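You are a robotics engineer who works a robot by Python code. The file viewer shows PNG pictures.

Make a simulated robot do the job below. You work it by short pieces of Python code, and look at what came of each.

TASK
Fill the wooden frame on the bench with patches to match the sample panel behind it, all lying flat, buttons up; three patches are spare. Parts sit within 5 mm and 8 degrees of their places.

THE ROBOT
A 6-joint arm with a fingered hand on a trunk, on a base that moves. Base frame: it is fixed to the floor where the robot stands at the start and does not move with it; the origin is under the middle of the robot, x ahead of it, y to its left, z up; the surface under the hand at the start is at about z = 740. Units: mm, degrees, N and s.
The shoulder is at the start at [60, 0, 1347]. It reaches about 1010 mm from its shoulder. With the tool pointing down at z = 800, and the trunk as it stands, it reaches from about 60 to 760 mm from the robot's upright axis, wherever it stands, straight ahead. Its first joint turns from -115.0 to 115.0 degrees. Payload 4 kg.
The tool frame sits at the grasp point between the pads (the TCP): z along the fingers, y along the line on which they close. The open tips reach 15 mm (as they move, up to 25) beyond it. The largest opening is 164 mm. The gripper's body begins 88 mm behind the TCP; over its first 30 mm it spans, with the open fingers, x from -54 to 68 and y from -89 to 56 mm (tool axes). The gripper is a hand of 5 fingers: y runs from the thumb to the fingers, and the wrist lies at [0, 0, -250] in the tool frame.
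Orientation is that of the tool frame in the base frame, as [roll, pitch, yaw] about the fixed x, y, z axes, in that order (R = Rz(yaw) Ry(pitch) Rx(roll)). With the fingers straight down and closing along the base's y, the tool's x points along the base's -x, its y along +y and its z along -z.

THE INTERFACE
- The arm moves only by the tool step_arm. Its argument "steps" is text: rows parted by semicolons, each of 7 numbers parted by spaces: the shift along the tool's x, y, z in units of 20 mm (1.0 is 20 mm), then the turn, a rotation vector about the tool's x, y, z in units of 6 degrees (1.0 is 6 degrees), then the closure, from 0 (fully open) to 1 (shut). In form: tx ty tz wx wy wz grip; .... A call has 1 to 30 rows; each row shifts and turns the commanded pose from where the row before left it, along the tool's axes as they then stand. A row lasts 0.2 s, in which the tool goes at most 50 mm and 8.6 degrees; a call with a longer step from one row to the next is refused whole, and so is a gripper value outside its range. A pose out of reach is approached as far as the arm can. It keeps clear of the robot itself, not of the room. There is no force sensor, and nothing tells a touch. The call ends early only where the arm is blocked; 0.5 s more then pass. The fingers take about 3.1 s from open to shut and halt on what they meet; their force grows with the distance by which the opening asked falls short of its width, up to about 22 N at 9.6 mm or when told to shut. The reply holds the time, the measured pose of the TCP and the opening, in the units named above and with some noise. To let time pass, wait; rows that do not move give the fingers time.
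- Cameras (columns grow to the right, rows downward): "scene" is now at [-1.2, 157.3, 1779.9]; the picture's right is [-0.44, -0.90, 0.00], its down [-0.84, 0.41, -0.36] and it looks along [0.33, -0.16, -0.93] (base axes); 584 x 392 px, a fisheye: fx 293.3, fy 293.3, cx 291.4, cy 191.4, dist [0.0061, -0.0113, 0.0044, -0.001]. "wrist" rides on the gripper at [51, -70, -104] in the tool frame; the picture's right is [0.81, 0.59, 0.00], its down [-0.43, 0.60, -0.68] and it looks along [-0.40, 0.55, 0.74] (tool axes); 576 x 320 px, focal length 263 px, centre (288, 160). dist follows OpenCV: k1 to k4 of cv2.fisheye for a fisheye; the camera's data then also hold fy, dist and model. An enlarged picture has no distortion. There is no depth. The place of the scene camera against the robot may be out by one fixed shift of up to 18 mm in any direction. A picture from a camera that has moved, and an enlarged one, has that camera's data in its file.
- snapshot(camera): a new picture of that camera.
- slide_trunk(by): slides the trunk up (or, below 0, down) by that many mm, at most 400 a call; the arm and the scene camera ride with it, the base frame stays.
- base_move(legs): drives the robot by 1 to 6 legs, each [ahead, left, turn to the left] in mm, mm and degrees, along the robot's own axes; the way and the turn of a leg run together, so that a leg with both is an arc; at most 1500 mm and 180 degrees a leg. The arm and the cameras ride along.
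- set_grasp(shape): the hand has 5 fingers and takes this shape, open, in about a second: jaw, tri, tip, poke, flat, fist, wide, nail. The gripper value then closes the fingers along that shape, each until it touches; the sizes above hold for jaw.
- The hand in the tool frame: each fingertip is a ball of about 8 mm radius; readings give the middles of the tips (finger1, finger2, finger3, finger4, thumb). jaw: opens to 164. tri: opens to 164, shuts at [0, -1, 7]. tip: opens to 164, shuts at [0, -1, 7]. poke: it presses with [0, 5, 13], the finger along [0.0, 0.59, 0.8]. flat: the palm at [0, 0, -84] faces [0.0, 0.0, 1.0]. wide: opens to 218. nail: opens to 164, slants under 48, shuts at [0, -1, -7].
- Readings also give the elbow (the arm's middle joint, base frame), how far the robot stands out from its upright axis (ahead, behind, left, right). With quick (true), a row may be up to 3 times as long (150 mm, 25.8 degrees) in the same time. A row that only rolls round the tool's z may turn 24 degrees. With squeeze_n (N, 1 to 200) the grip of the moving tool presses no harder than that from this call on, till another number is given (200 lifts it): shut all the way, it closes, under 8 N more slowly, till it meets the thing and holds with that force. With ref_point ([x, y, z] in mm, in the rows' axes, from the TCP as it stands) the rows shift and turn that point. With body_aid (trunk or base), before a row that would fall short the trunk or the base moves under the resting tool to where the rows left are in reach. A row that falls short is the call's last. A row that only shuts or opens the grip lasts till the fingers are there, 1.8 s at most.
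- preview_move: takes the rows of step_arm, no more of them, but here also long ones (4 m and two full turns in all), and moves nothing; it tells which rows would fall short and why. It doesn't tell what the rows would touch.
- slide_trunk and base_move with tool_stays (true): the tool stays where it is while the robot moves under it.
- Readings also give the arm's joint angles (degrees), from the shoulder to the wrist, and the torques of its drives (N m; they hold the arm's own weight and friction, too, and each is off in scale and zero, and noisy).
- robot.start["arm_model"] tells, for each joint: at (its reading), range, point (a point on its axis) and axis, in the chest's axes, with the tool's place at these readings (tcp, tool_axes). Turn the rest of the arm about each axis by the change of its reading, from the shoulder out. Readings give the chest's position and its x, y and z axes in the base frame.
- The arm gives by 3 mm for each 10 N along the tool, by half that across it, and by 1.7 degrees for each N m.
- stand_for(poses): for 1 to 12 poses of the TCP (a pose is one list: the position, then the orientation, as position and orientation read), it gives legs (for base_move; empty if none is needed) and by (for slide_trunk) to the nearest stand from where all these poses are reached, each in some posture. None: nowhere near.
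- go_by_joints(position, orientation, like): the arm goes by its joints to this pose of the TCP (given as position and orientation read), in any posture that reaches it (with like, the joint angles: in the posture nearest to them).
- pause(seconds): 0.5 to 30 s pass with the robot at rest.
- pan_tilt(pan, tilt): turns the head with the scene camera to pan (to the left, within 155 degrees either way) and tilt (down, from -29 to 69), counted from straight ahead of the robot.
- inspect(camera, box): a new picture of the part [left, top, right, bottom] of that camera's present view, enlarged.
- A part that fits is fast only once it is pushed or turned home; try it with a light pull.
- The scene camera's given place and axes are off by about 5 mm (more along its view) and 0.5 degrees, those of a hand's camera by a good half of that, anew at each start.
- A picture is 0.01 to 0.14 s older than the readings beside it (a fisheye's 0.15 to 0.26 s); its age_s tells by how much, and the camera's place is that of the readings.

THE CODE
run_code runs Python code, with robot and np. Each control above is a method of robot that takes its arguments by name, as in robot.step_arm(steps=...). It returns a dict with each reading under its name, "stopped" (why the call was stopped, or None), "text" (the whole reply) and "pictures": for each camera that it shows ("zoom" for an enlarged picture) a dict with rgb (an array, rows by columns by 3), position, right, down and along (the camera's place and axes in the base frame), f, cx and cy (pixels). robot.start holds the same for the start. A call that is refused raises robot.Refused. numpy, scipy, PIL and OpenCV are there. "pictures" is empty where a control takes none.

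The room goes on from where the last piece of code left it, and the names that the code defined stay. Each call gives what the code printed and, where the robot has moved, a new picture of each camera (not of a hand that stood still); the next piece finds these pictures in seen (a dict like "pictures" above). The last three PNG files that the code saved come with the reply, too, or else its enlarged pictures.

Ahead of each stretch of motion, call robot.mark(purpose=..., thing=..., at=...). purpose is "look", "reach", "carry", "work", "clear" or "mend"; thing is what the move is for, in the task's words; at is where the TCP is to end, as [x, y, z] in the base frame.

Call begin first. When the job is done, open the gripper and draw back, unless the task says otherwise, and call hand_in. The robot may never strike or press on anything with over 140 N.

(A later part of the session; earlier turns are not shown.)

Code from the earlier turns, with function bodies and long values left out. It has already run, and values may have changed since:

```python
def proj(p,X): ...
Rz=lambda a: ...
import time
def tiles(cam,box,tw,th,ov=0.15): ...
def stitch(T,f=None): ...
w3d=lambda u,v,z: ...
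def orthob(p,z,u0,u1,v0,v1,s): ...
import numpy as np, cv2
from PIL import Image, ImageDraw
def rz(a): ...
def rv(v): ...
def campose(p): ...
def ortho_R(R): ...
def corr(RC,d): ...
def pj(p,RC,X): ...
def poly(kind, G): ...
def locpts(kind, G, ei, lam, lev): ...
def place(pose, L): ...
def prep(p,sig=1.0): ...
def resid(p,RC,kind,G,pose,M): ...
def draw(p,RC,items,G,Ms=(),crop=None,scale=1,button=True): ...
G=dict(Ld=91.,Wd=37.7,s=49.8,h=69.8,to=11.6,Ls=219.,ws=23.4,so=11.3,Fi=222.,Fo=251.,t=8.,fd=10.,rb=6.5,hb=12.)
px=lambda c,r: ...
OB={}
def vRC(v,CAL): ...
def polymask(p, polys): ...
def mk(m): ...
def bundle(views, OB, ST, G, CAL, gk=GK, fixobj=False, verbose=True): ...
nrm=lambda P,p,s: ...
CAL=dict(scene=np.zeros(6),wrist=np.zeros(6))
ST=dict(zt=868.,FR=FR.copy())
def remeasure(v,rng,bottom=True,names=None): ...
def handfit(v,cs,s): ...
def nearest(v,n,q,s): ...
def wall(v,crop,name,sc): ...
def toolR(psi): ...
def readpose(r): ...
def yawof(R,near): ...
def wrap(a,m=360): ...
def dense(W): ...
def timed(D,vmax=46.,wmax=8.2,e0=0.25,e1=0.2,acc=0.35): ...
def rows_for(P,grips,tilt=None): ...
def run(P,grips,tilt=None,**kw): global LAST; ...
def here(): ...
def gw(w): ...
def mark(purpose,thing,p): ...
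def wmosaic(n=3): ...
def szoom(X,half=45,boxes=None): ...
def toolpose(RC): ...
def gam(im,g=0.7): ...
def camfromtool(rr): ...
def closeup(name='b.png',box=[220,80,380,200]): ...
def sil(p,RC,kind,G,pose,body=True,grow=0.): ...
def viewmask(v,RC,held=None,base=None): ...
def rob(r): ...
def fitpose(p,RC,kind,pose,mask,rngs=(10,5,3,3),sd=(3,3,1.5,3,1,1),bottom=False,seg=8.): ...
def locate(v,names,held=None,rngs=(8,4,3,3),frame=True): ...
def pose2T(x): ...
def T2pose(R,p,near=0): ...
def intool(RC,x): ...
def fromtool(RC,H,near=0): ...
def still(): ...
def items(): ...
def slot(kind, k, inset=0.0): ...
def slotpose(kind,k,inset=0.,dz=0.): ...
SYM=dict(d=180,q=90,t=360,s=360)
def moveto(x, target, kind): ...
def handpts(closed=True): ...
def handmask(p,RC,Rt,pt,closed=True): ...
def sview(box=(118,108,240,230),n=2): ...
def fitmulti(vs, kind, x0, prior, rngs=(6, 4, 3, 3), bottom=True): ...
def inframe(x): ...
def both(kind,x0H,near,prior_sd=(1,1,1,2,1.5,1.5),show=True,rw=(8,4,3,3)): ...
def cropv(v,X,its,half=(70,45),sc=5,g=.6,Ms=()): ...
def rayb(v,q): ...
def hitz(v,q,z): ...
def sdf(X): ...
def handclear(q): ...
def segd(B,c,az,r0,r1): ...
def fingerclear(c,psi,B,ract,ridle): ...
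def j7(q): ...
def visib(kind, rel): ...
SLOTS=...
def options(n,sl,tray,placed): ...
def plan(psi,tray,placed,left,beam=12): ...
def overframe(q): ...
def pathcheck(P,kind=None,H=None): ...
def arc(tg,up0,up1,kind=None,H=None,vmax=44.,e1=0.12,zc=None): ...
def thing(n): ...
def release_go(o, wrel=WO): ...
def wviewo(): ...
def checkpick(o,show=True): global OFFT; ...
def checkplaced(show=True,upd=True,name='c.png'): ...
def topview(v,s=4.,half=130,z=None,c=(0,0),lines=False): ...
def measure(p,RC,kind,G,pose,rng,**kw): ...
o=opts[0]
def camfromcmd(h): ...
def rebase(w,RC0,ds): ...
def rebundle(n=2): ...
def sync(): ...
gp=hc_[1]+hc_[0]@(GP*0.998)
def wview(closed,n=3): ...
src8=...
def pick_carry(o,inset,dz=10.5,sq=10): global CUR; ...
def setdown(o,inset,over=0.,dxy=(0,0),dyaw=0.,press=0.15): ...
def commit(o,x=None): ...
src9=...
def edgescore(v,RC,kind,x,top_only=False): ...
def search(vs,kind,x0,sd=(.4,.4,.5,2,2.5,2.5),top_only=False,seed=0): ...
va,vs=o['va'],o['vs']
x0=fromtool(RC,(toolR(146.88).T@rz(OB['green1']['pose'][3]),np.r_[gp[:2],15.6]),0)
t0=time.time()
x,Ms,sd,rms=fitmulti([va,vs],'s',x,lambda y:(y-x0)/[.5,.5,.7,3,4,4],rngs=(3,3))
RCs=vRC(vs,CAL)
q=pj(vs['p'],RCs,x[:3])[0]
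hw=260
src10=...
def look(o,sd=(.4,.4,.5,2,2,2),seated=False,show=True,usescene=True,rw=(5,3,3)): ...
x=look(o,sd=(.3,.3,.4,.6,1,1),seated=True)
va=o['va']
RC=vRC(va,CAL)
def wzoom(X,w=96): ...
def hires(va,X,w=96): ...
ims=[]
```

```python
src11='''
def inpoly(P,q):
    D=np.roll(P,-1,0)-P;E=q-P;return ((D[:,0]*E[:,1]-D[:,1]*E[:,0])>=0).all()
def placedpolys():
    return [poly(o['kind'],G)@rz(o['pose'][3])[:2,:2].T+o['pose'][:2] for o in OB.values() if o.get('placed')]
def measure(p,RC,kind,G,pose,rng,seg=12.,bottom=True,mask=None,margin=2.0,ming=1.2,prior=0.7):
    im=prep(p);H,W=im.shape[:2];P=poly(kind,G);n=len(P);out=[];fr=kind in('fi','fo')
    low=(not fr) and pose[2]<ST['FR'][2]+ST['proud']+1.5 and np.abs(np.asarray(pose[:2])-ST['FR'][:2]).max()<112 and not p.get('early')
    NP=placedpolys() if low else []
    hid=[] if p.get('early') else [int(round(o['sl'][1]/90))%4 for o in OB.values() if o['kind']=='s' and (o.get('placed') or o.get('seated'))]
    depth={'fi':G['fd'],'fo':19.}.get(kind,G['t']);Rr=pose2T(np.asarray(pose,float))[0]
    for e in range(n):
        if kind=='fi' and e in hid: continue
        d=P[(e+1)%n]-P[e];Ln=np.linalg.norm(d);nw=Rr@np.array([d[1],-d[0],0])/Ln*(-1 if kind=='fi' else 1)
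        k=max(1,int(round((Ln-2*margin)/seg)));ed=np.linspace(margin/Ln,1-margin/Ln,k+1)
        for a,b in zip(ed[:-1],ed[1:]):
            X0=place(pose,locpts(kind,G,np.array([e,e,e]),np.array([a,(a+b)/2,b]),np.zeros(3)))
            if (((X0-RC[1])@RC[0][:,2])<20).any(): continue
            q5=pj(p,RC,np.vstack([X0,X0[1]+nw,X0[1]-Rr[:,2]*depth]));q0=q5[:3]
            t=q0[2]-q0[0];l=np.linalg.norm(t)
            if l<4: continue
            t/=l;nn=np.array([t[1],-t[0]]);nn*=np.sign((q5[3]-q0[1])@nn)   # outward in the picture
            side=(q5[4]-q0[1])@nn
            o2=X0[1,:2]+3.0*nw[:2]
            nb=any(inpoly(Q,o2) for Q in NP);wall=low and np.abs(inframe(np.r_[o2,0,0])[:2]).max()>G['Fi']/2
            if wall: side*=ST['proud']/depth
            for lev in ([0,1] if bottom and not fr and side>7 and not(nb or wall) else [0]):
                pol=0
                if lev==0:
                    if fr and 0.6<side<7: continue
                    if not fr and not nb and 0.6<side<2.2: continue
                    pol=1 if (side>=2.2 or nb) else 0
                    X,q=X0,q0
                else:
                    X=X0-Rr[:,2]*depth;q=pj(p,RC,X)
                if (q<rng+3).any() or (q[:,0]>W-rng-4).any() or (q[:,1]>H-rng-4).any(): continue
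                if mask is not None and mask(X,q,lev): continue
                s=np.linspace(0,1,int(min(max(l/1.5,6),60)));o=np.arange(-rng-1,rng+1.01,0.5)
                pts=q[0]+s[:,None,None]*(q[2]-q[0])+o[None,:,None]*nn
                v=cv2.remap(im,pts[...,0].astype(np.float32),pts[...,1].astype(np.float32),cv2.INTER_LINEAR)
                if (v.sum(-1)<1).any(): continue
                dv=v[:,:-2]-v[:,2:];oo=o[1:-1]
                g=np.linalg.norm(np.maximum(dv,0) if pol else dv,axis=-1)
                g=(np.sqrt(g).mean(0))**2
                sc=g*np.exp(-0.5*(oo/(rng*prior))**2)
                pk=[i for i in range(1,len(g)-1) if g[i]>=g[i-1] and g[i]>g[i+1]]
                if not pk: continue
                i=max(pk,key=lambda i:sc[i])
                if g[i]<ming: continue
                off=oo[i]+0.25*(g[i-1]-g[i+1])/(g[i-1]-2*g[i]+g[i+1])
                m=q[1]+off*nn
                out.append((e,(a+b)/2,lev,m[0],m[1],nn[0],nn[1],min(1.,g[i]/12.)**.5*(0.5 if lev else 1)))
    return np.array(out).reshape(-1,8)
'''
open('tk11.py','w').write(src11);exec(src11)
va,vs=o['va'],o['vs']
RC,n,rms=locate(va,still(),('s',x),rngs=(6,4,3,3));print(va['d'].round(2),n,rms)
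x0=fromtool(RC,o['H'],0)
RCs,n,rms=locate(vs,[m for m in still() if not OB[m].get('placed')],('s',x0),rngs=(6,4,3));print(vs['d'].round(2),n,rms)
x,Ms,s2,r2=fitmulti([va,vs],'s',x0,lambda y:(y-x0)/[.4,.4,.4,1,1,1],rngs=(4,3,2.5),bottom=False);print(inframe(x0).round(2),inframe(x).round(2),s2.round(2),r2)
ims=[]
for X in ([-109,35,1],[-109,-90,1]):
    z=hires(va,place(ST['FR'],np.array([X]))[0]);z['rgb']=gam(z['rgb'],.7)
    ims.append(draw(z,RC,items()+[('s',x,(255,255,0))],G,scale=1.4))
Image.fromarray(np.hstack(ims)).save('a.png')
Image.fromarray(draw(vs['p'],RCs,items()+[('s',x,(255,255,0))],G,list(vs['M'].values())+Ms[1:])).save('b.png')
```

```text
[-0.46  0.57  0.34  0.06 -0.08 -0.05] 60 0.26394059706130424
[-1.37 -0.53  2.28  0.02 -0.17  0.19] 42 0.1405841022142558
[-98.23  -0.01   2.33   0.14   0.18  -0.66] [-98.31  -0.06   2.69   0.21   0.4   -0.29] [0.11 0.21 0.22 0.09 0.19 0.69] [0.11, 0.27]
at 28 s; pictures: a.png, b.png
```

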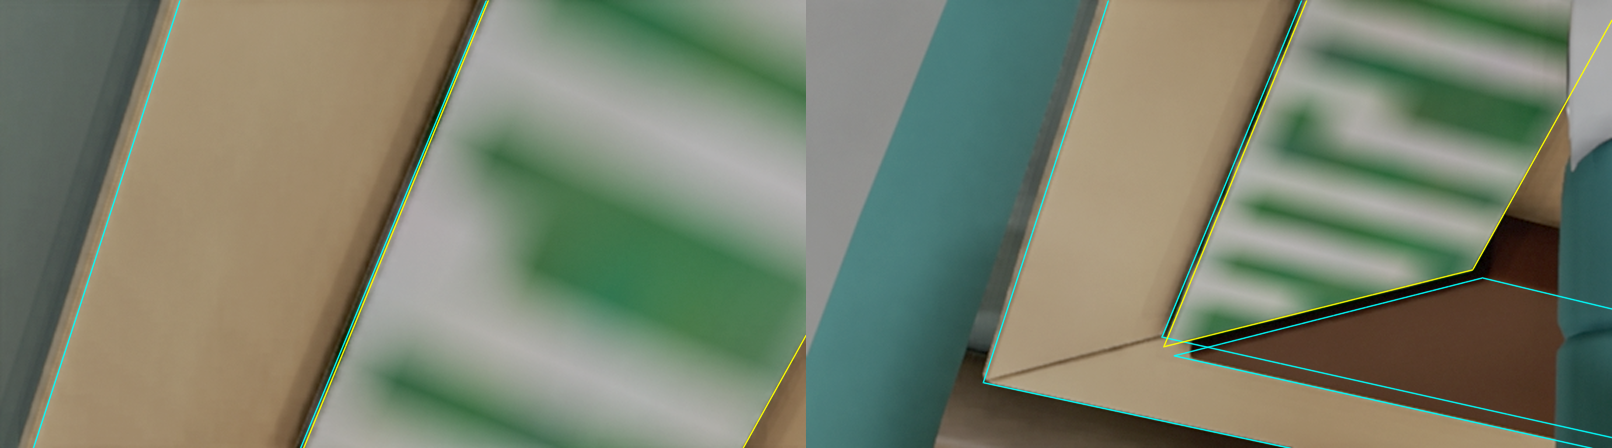

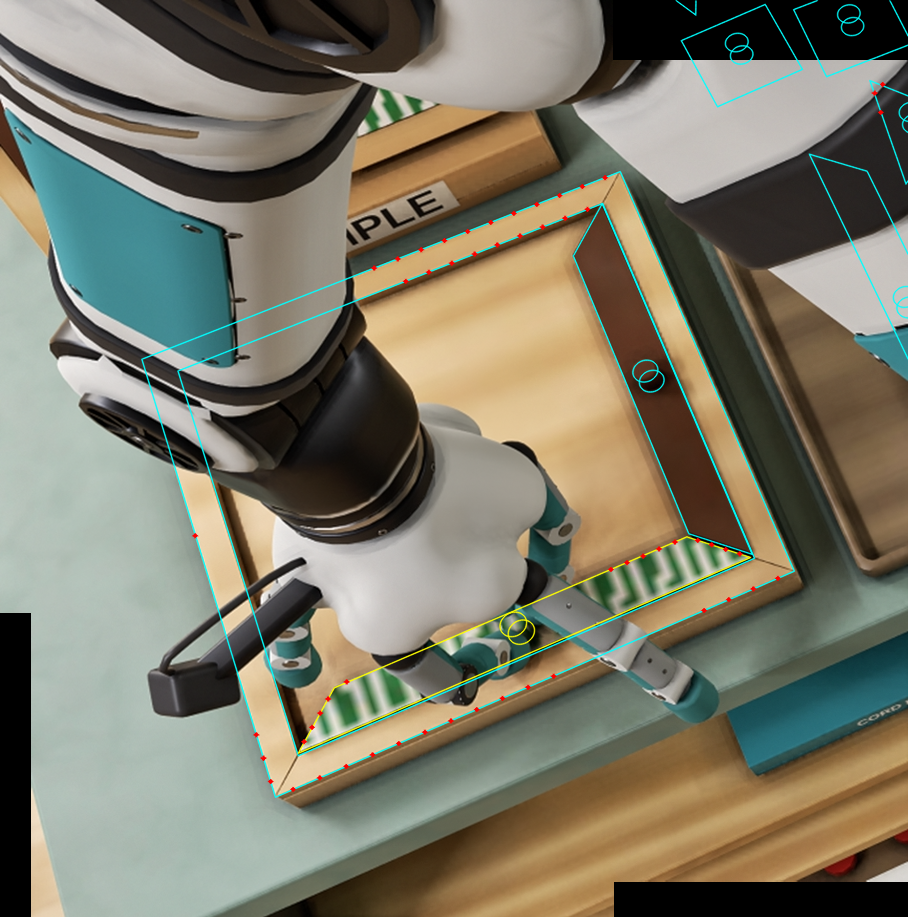

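```python
ST['proud']=2.3;OB['brown2']['pose'][2]=ST['FR'][2]+2.3
exec(src10.replace("[m for m in still() if not OB[m].get('placed')]","still()"))
x[0]+=0.2;x[3]-=0.15
commit(o,x)
def replan(kinds,beam=20):
    tray=[n for n in OB if not OB[n].get('placed')];pl=[tuple(q['pose'][:2]) for q in OB.values() if q.get('placed')]
    done=[q['sl'] for q in OB.values() if q.get('placed')]
    b=plan(here()[3],tray,pl,[s for s in SLOTS if s not in done and s[0] in kinds],beam=beam)
    for q in b[5]: print(q['n'],q['sl'],round(q['pk']),round(q['pp']),round(q['c'],2),q['info'])
    return list(b[5])
PL=replan('sqt')
o=PL.pop(0)
release_go(o)
checkpick(o);print(o['H'][1]-gp);vs=checkplaced()
```

```text
green2 ('s', 0, 'green') 150 60 1.34 [132.0, 27.5, 19.6, 53.5, 42.3, 214.5, 0.5]
brown1 ('s', 90, 'brown') 30 30 0.69 [117.3, 76.3, 80.7, 53.1, 55.3, 83.6, 0.6]
blue2 ('q', -45, 'blue') 79 108 0.65 [48.7, 68.8, 50.7, 38.1, 33.1, 205.6, 0.5]
blue1 ('q', 135, 'blue') 112 108 0.57 [51.2, 45.8, 162.6, 48.9, 19.5, 146.6, 0.5]
pink2 ('q', 45, 'pink') 99 96 0.66 [52.7, 27.6, 54.2, 67.1, 70.5, 225.6, 0.5]
pink1 ('q', -135, 'pink') 129 126 0.7 [53.0, 37.0, 159.7, 44.7, 42.2, 38.9, 0.6]
triD ('t', 180, 'tri') 159 159 0.94 [24.8, 30.8, 124.3, 57.4, 68.5, 293.0, 0.8]
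triC ('t', -90, 'tri') 186 96 1.56 [22.5, 35.2, 107.1, 98.5, 84.7, 306.3, 0.9]
triB ('t', 0, 'tri') 90 90 3.98 [15.2, 29.5, 47.6, 138.9, 119.9, 268.2, 0.6]
triA ('t', 90, 'tri') 81 87 1.26 [22.0, 35.9, 109.1, 48.4, 117.2, 85.3, 1.0]
path ok (182.5, 99.0, 74) bow 0
t 29.3 rows 1 cmd [593.64 585.86 899.95  59.04] meas-cmd [-1.15  1.59  1.15] [ 0.05  0.09 -0.14] w 23.6  
t 33.0 rows 16 cmd [681.09 273.65 889.58 149.9 ] meas-cmd [-0.03  0.03 -0.28] [0.05 0.09 0.  ] w 23.6  
located [-0.37  0.29  0.19  0.02 -0.05 -0.03] 97 0.41 true-cmd [ 0.48 -0.32  0.03] | patch moved [ 0.16  0.   -0.01  0.05] 26 | in tool [-0.3   1.13 16.15]
[0.43855689 0.1341883  0.04088125]
scene [-2.33 -1.18  1.    0.02 -0.03  0.21] 95 0.12
   green1 180 off slot [ 0.03 -0.08 -0.  ] vs kept [ 0.15 -0.01 -0.06] 54 0.17
   brown2 -90 off slot [ 0.76 -0.   -0.21] vs kept [ 0.76  0.   -0.21] 56 1.17
at 33 s; pictures: scene, wrist, a.png, c.png
```

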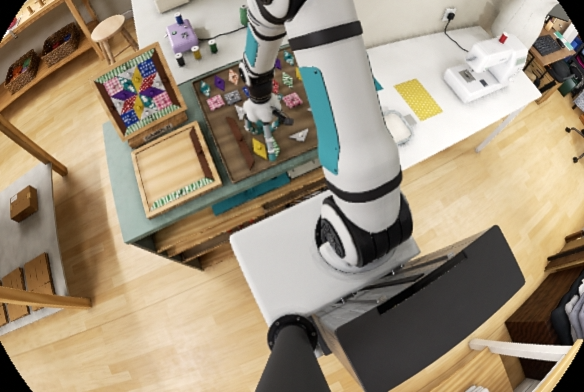

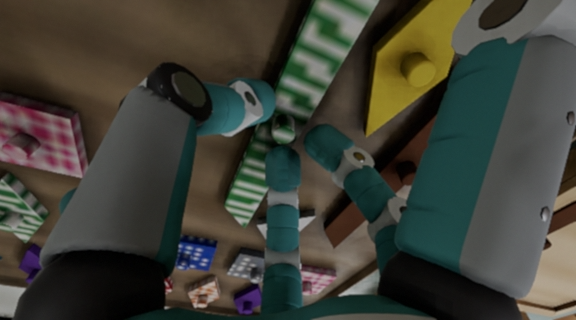

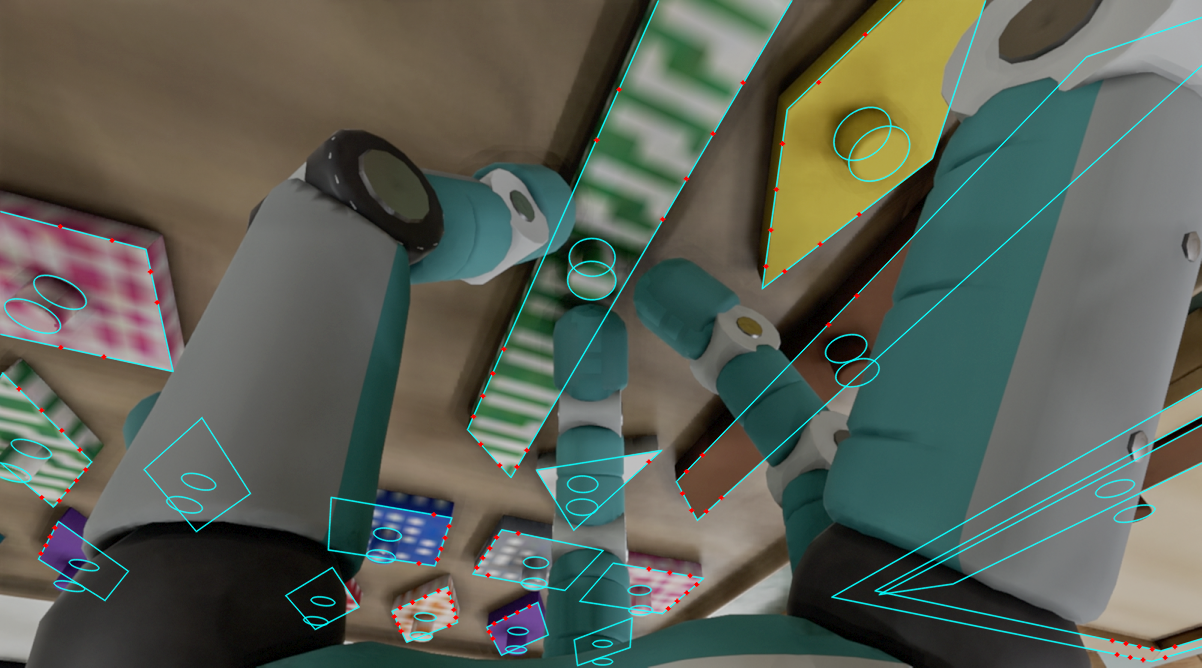

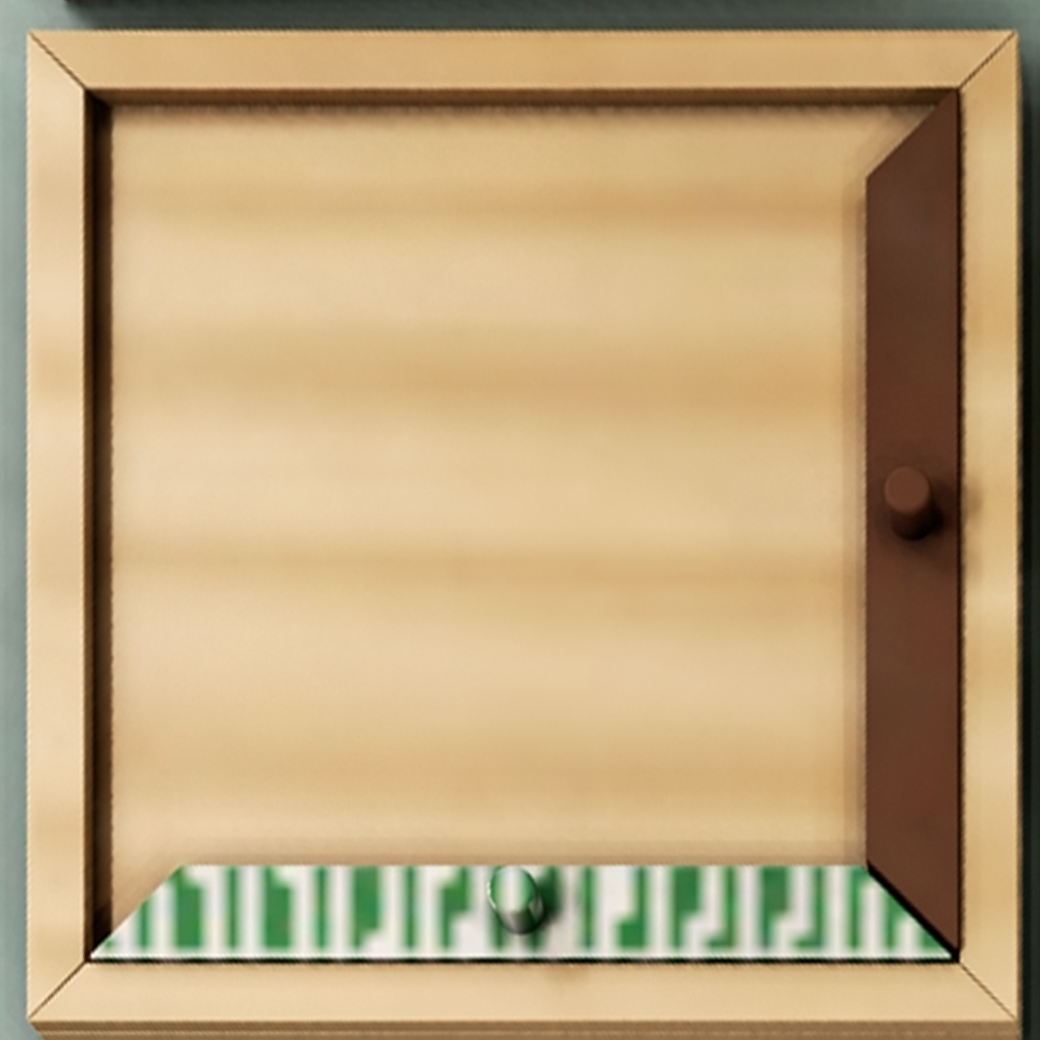

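```python
src11=src11.replace("                    if fr and 0.6<side<7: continue","                    if fr and 0.6<side<7: continue\n                    if wall and p['f']>1700 and side<2.2: continue")
open('tk11.py','w').write(src11);exec(src11)
pick_carry(o,inset=1.0)
x=look(o)
```

```text
t 34.3 rows 1 cmd [681.09 273.65 889.58 149.9 ] meas-cmd [-0.64  0.24  0.82] [0.05 0.09 0.  ] w 6.0  
path ok (23.0, 45.6, 61) bow 0
t 38.2 rows 17 cmd [787.99 587.21 910.51  59.95] meas-cmd [ 0.31 -0.47  0.39] [-0.07  0.27  0.05] w 5.3  
wrist [ 0.39  1.17  0.21  0.21 -0.2  -0.13] 72 0.48
prior  [  97.08   -0.59   13.16 -180.02   -0.09   -0.25] 
search [  96.85    0.31   12.28 -181.43   -1.57   -1.48] 8.8 
fit    [  96.9     0.03   12.08 -181.45   -1.56   -0.99] [0.05 0.18 0.13 0.05 0.09 0.37] [0.28, 0.62] [31, 30] scene loc 102 0.22
off slot [-1.09  0.03  9.78 -1.45]
at 38 s; pictures: scene, wrist, a.png, b.png
```

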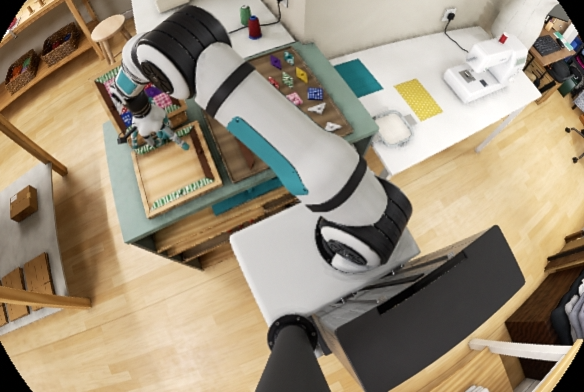

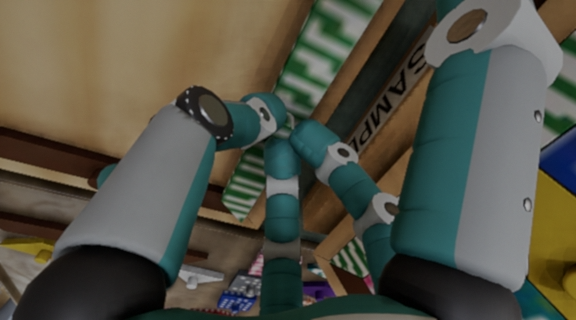

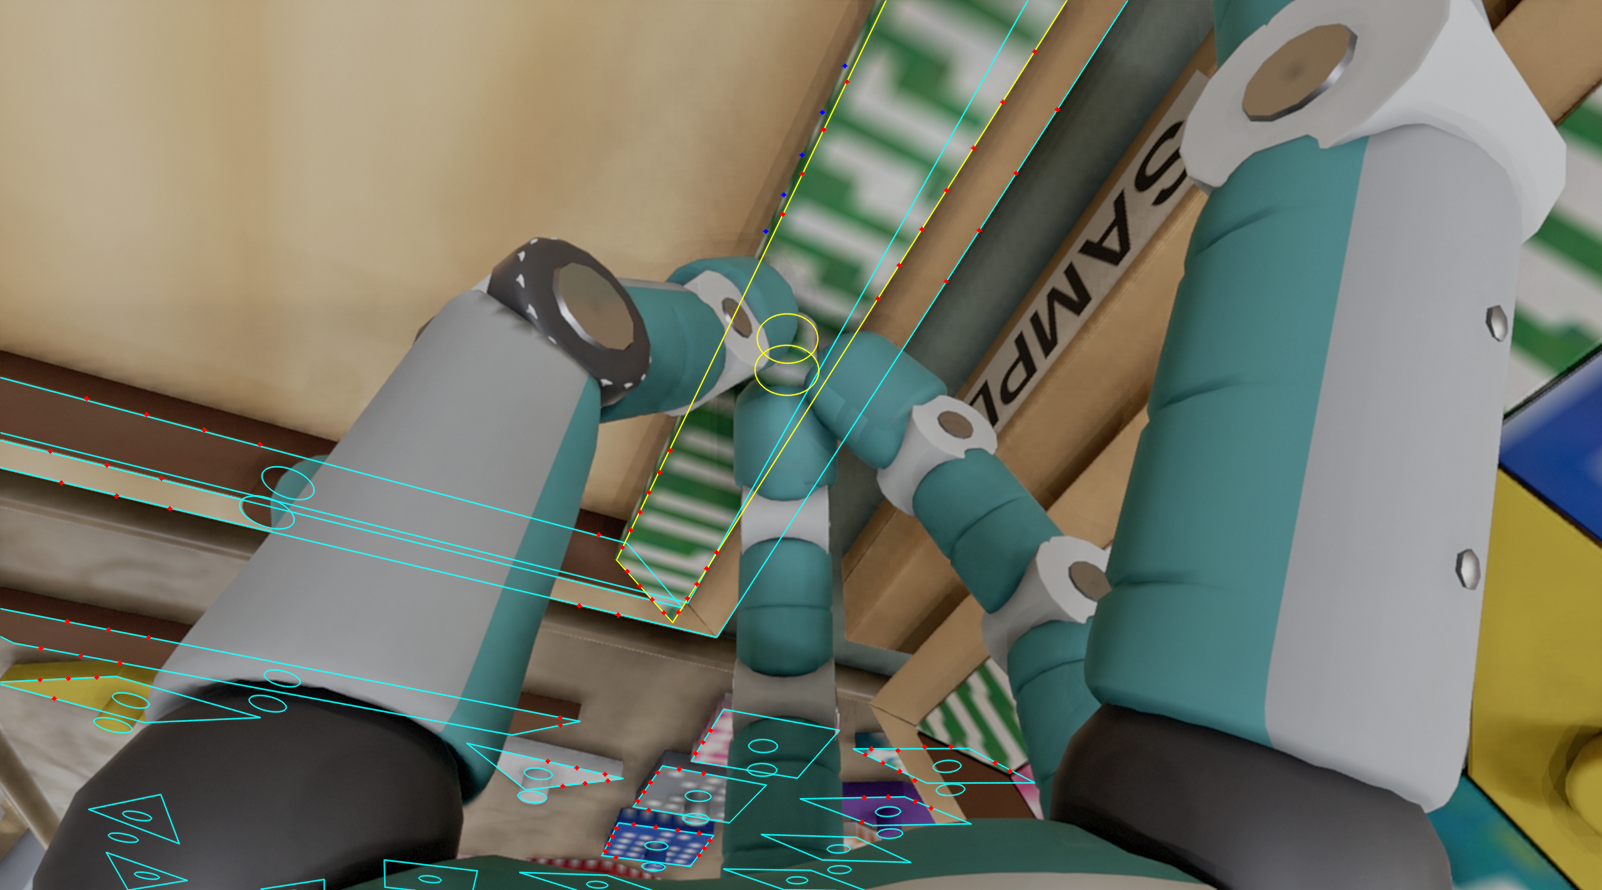

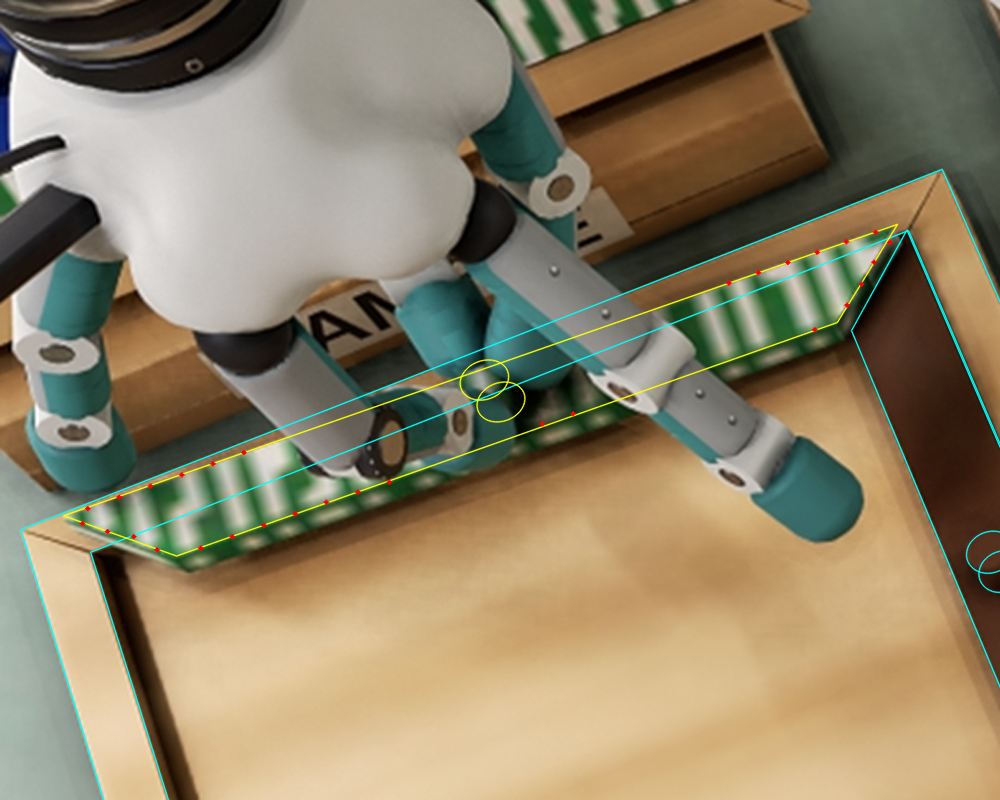

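```python
src8=src8.replace("a=moveto(x,slotpose(kind,k,inset,8.6)+ex,kind)","a=moveto(x,slotpose(kind,k,inset,x[2]-ST['FR'][2]-ST['proud']-(0.2 if kind=='s' else 1.2))+ex,kind)")
open('tk8.py','w').write(src8);exec(src8);exec(src10.replace("[m for m in still() if not OB[m].get('placed')]","still()"))
setdown(o,inset=1.0,over=0.15)
x=look(o,sd=(.3,.3,.5,.7,1.5,1.5),seated=True)
```

```text
t 39.5 rows 6 cmd [789.24 587.18 900.59  61.4 ] meas-cmd [0.08 0.56 0.51] [-0.22  0.01  0.2 ] w 5.3  
wrist [-0.98  0.56 -0.26 -0.11  0.02 -0.29] 64 0.47
prior  [  97.33   -0.28    2.53 -179.74   -1.3    -0.81] 
search [  97.04    0.19    2.62 -180.31   -0.32   -1.86] 9.5 
fit    [  97.04    0.24    2.58 -180.33   -0.24   -1.18] [0.06 0.15 0.16 0.05 0.11 0.39] [0.24, 0.36] [26, 18] scene loc 95 0.19
off slot [-0.96  0.24  0.28 -0.33]
at 40 s; pictures: scene, wrist, a.png, b.png
```

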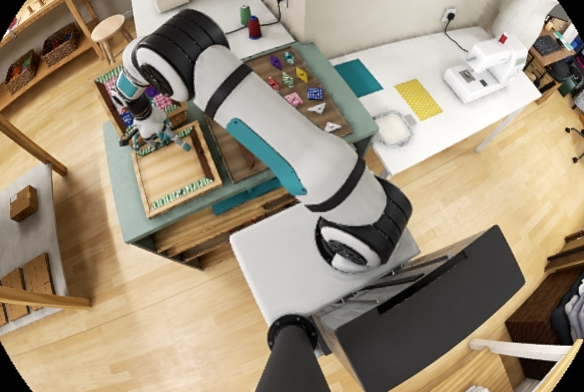

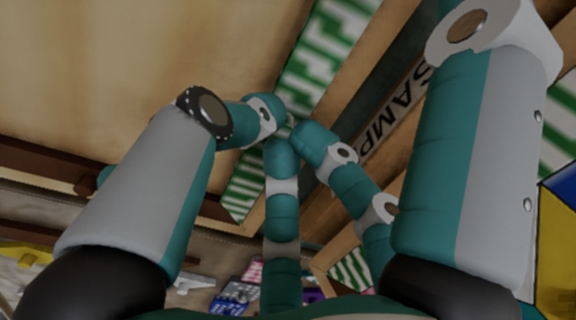

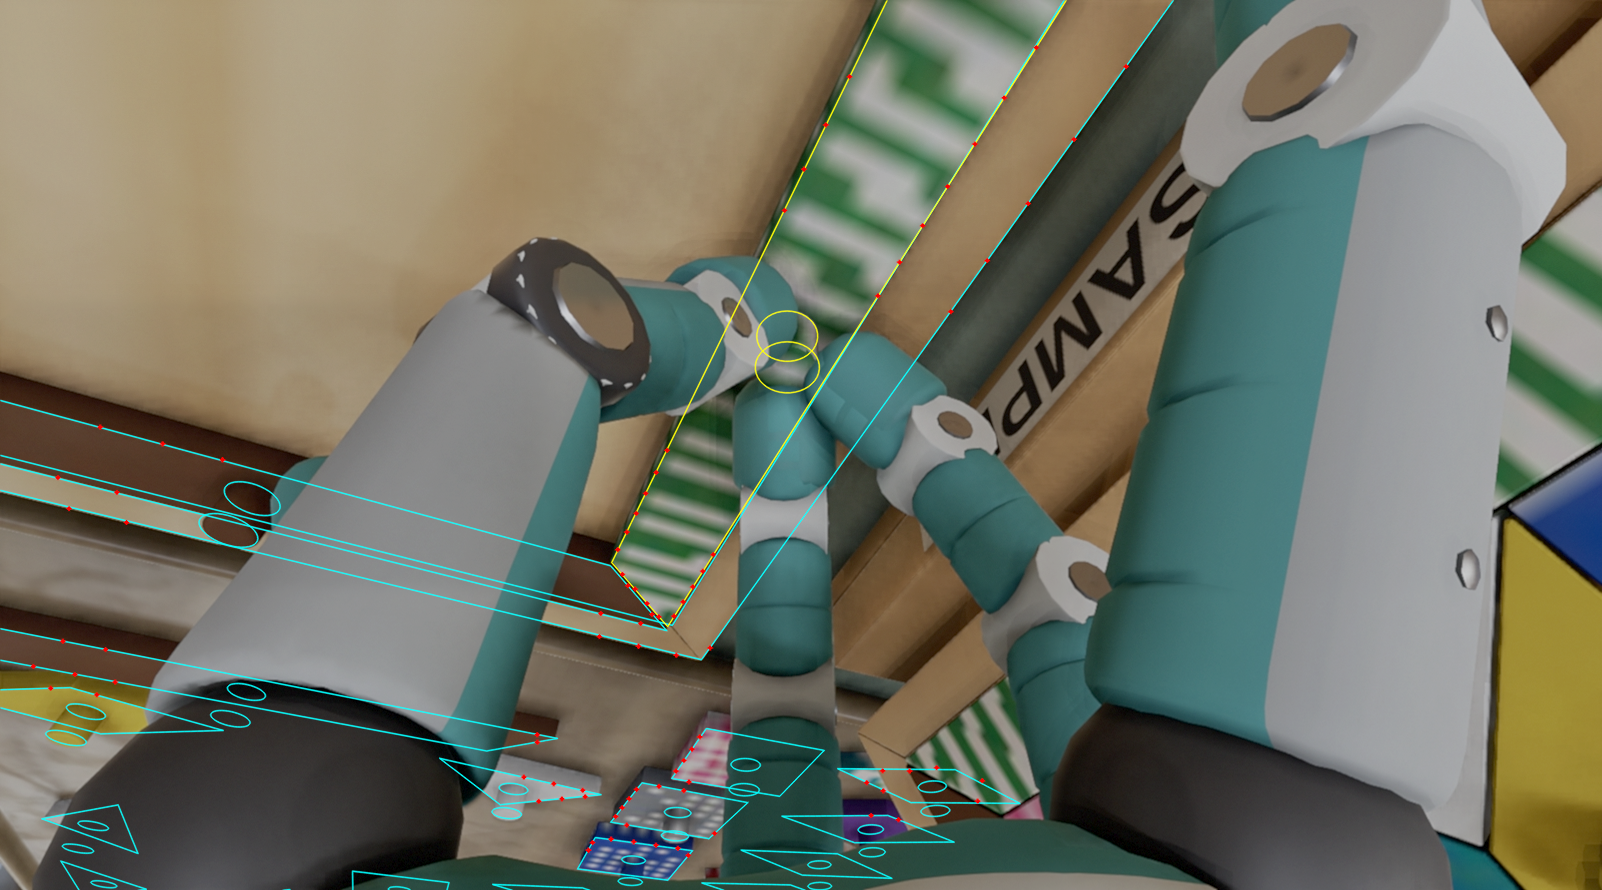

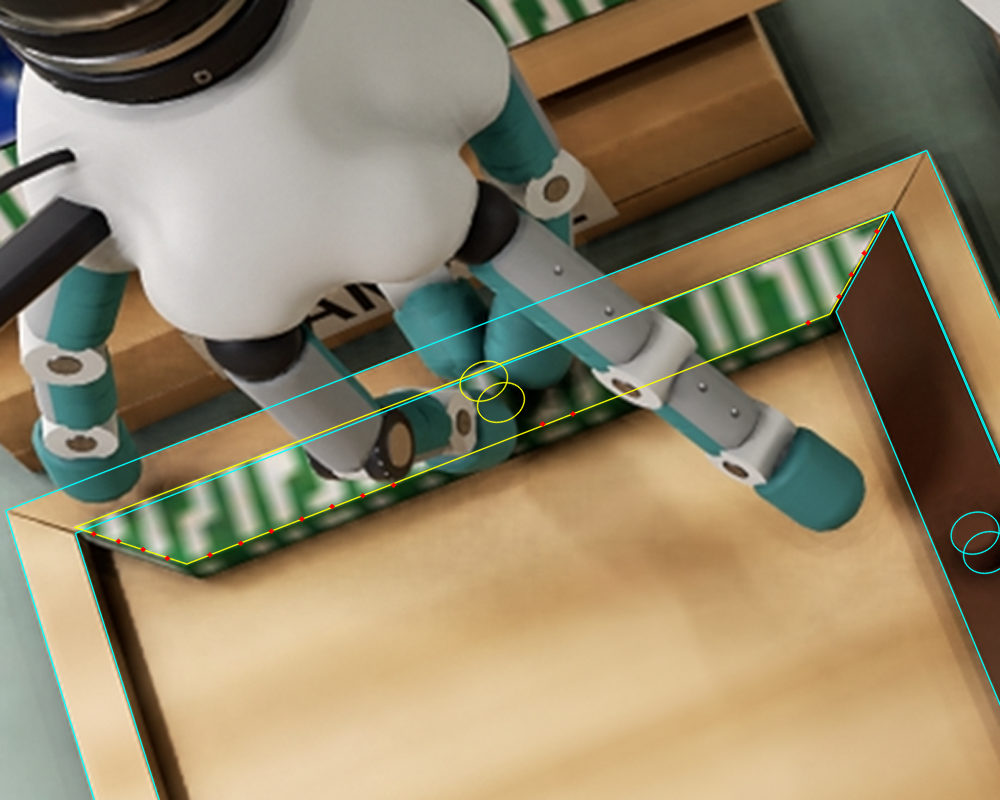

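```python
def seams(o,pts,w=96,name='a.png'):
    va=o['va'];RC=vRC(va,CAL);ims=[];kind=OB[o['n']]['kind']
    for X in pts:
        z=hires(va,place(ST['FR'],np.array([[X[0],X[1],ST['proud']]]))[0],w);z['rgb']=gam(z['rgb'],.7)
        ims.append(np.hstack([draw(z,RC,[],G,scale=1.3),draw(z,RC,items()+[(kind,o['xh'],(255,255,0))],G,scale=1.3,button=False)]))
    Image.fromarray(np.vstack(ims)).save(name)
seams(o,[(109,25),(100,-92)])
Image.fromarray(np.hstack([topview(o['vs'],s=11,half=35,c=(90,90)),topview(o['vs'],s=11,half=35,c=(90,-90))])).save('b.png')
```

```text
at 40 s; pictures: a.png, b.png
```

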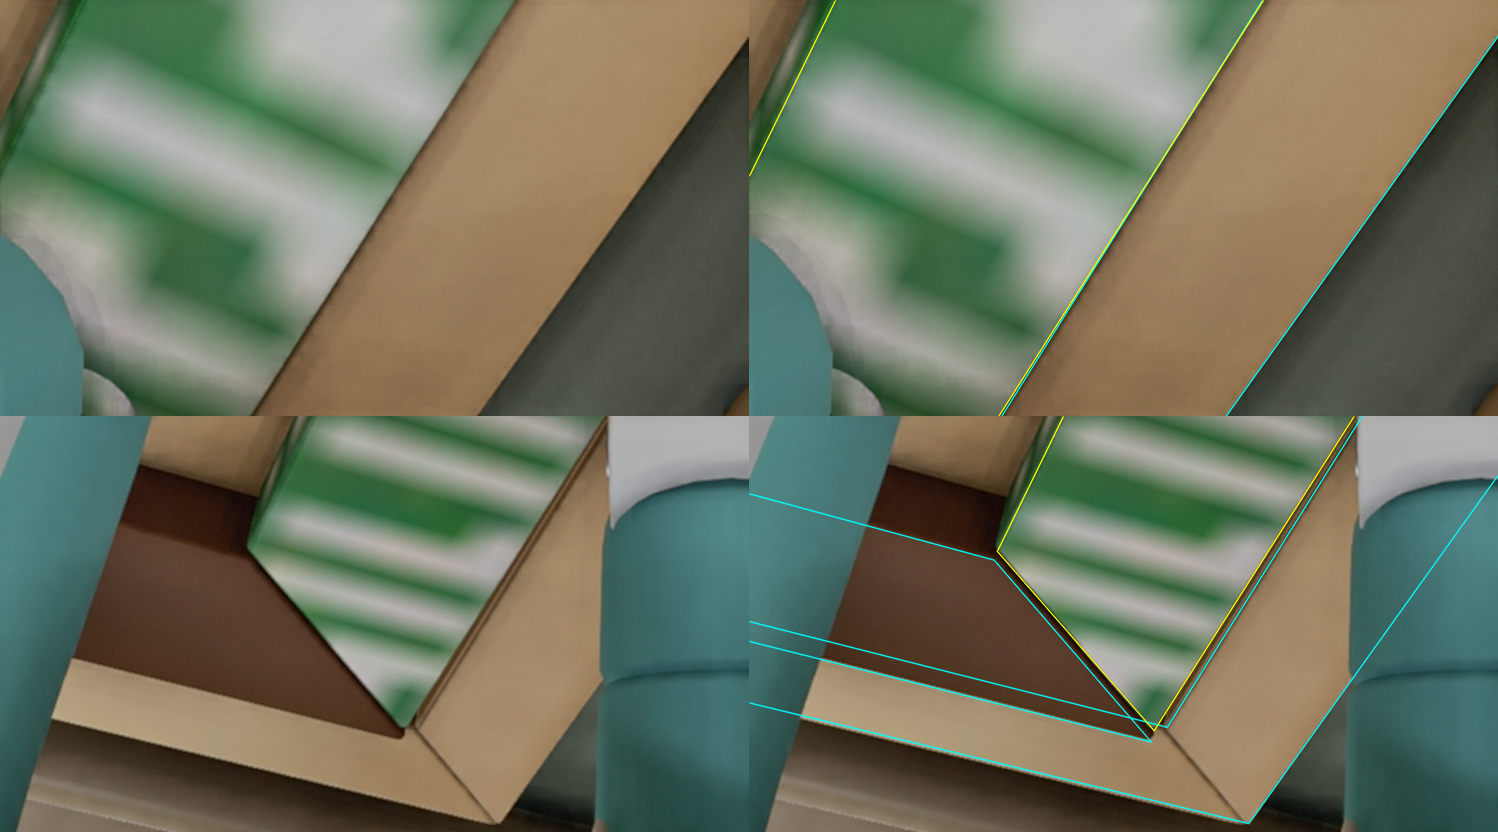

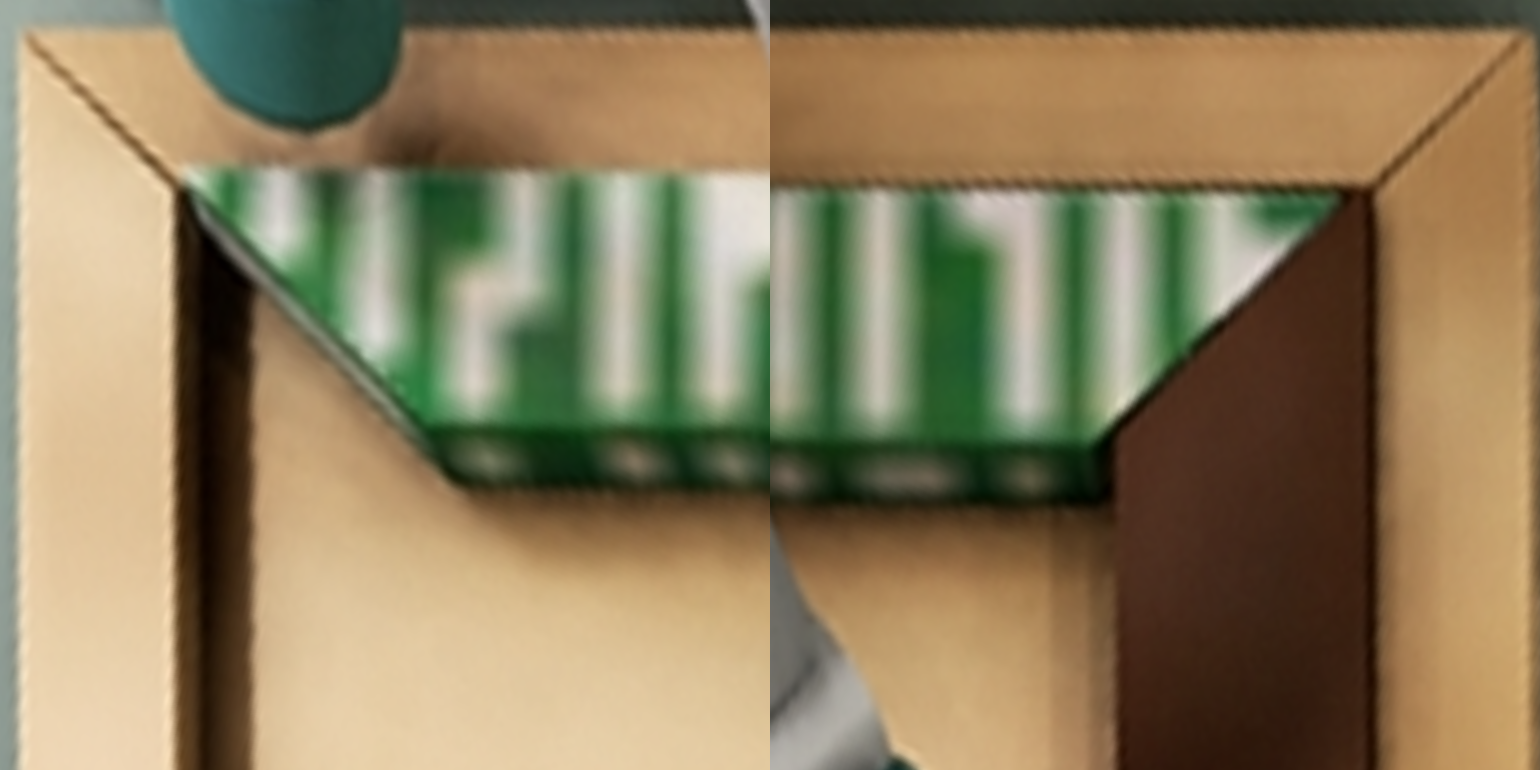

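```python
def nudge(o,dx,dy,dz=0.,dyaw=0.):
    t=here()+np.r_[rz(ST['FR'][3])@[dx,dy,dz],dyaw];mark('work',thing(o['n']),t);return run([t,t],1.)
nudge(o,1.25,0,0.1,0.55)
x=look(o,sd=(.3,.3,.5,.7,1.5,1.5),seated=True,show=False)
Image.fromarray(np.hstack([topview(o['vs'],s=11,half=35,c=(90,90)),topview(o['vs'],s=11,half=35,c=(90,-90))])).save('b.png')
```

```text
t 40.0 rows 2 cmd [790.49 587.19 900.69  61.95] meas-cmd [-1.21  0.65 -0.39] [-0.18  0.09 -0.35] w 5.7  
wrist [-0.85  0.4  -0.52  0.01 -0.26  0.08] 63 0.46
prior  [  97.66    0.55    2.59 -180.23   -0.36   -1.19] 
search [  97.64    0.45    2.77 -179.95   -0.15   -0.96] 9.4 
fit    [  97.64    0.46    2.74 -179.96   -0.14   -0.79] [0.06 0.14 0.17 0.05 0.11 0.4 ] [0.32, 0.27] [26, 18] scene loc 96 0.22
off slot [-0.35  0.46  0.44  0.04]
at 40 s; pictures: scene, wrist, b.png
```

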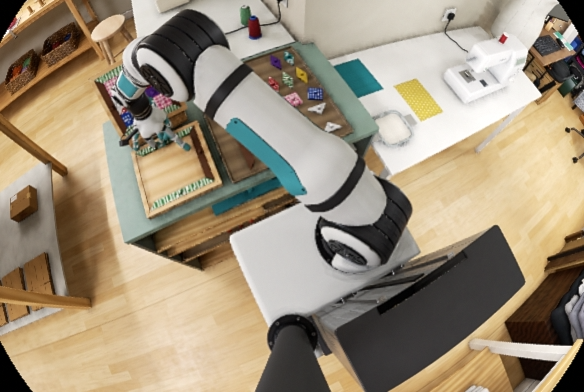

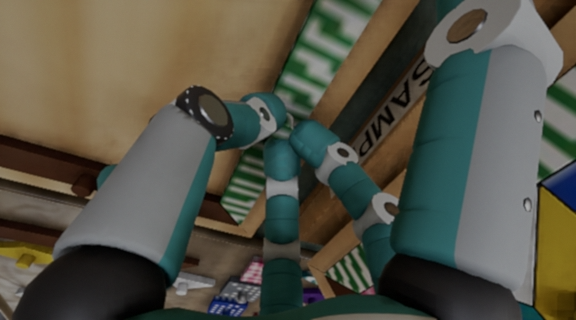

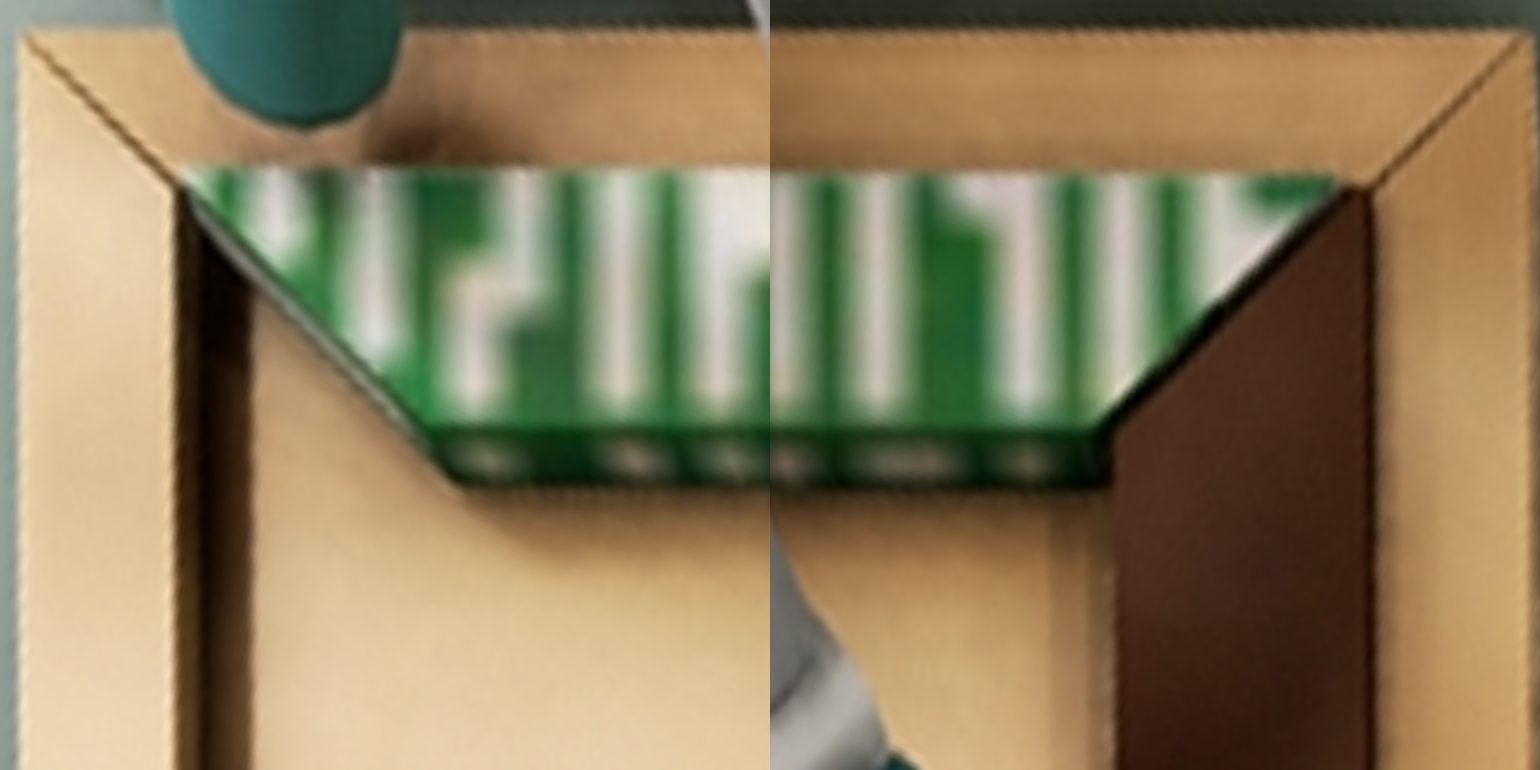

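```python
commit(o,x);HZ=gp[2]=15.2
o=PL.pop(0)
release_go(o)
checkpick(o);print(o['H'][1]-gp,LAST['fingertips']);vs=checkplaced();z=closeup()
```

```text
path ok (19.4, 99.0, 72) bow 0
t 41.6 rows 1 cmd [790.49 587.19 900.69  61.95] meas-cmd [ 0.54 -0.62  0.01] [-0.22  0.23  0.15] w 24.7  
t 44.1 rows 11 cmd [681.93 359.26 888.67  29.94] meas-cmd [-1.32 -1.08  0.13] [ 0.04  0.14 -0.04] w 24.7  
located [-0.21  0.75  1.16 -0.04 -0.09  0.  ] 52 0.33 true-cmd [-0.56 -1.36 -0.28] | patch moved [-0.    0.08 -0.   -0.09] 13 | in tool [ 0.48  0.03 14.93]
[ 1.22097427 -0.96789278 -0.27373938] [[112.8, -35.5, -11.7], [11.0, 16.1, 5.5], [-12.8, 16.0, 7.5], [-113.0, -36.1, -11.0], [0.3, -19.7, 6.0]]
scene [-2.7  -1.65  1.07 -0.01 -0.02  0.19] 58 0.08
   green1 180 off slot [ 0.05 -0.11 -0.  ] vs kept [ 0.17 -0.05 -0.06] 54 0.17
   green2 0 off slot [-0.14  0.29  0.08] vs kept [ 0.21 -0.17  0.04] 25 0.14
   brown2 -90 off slot [ 0.42 -0.06  0.01] vs kept [ 0.42 -0.06  0.01] 25 0.06
at 44 s; pictures: scene, wrist, a.png, c.png, b.png
```

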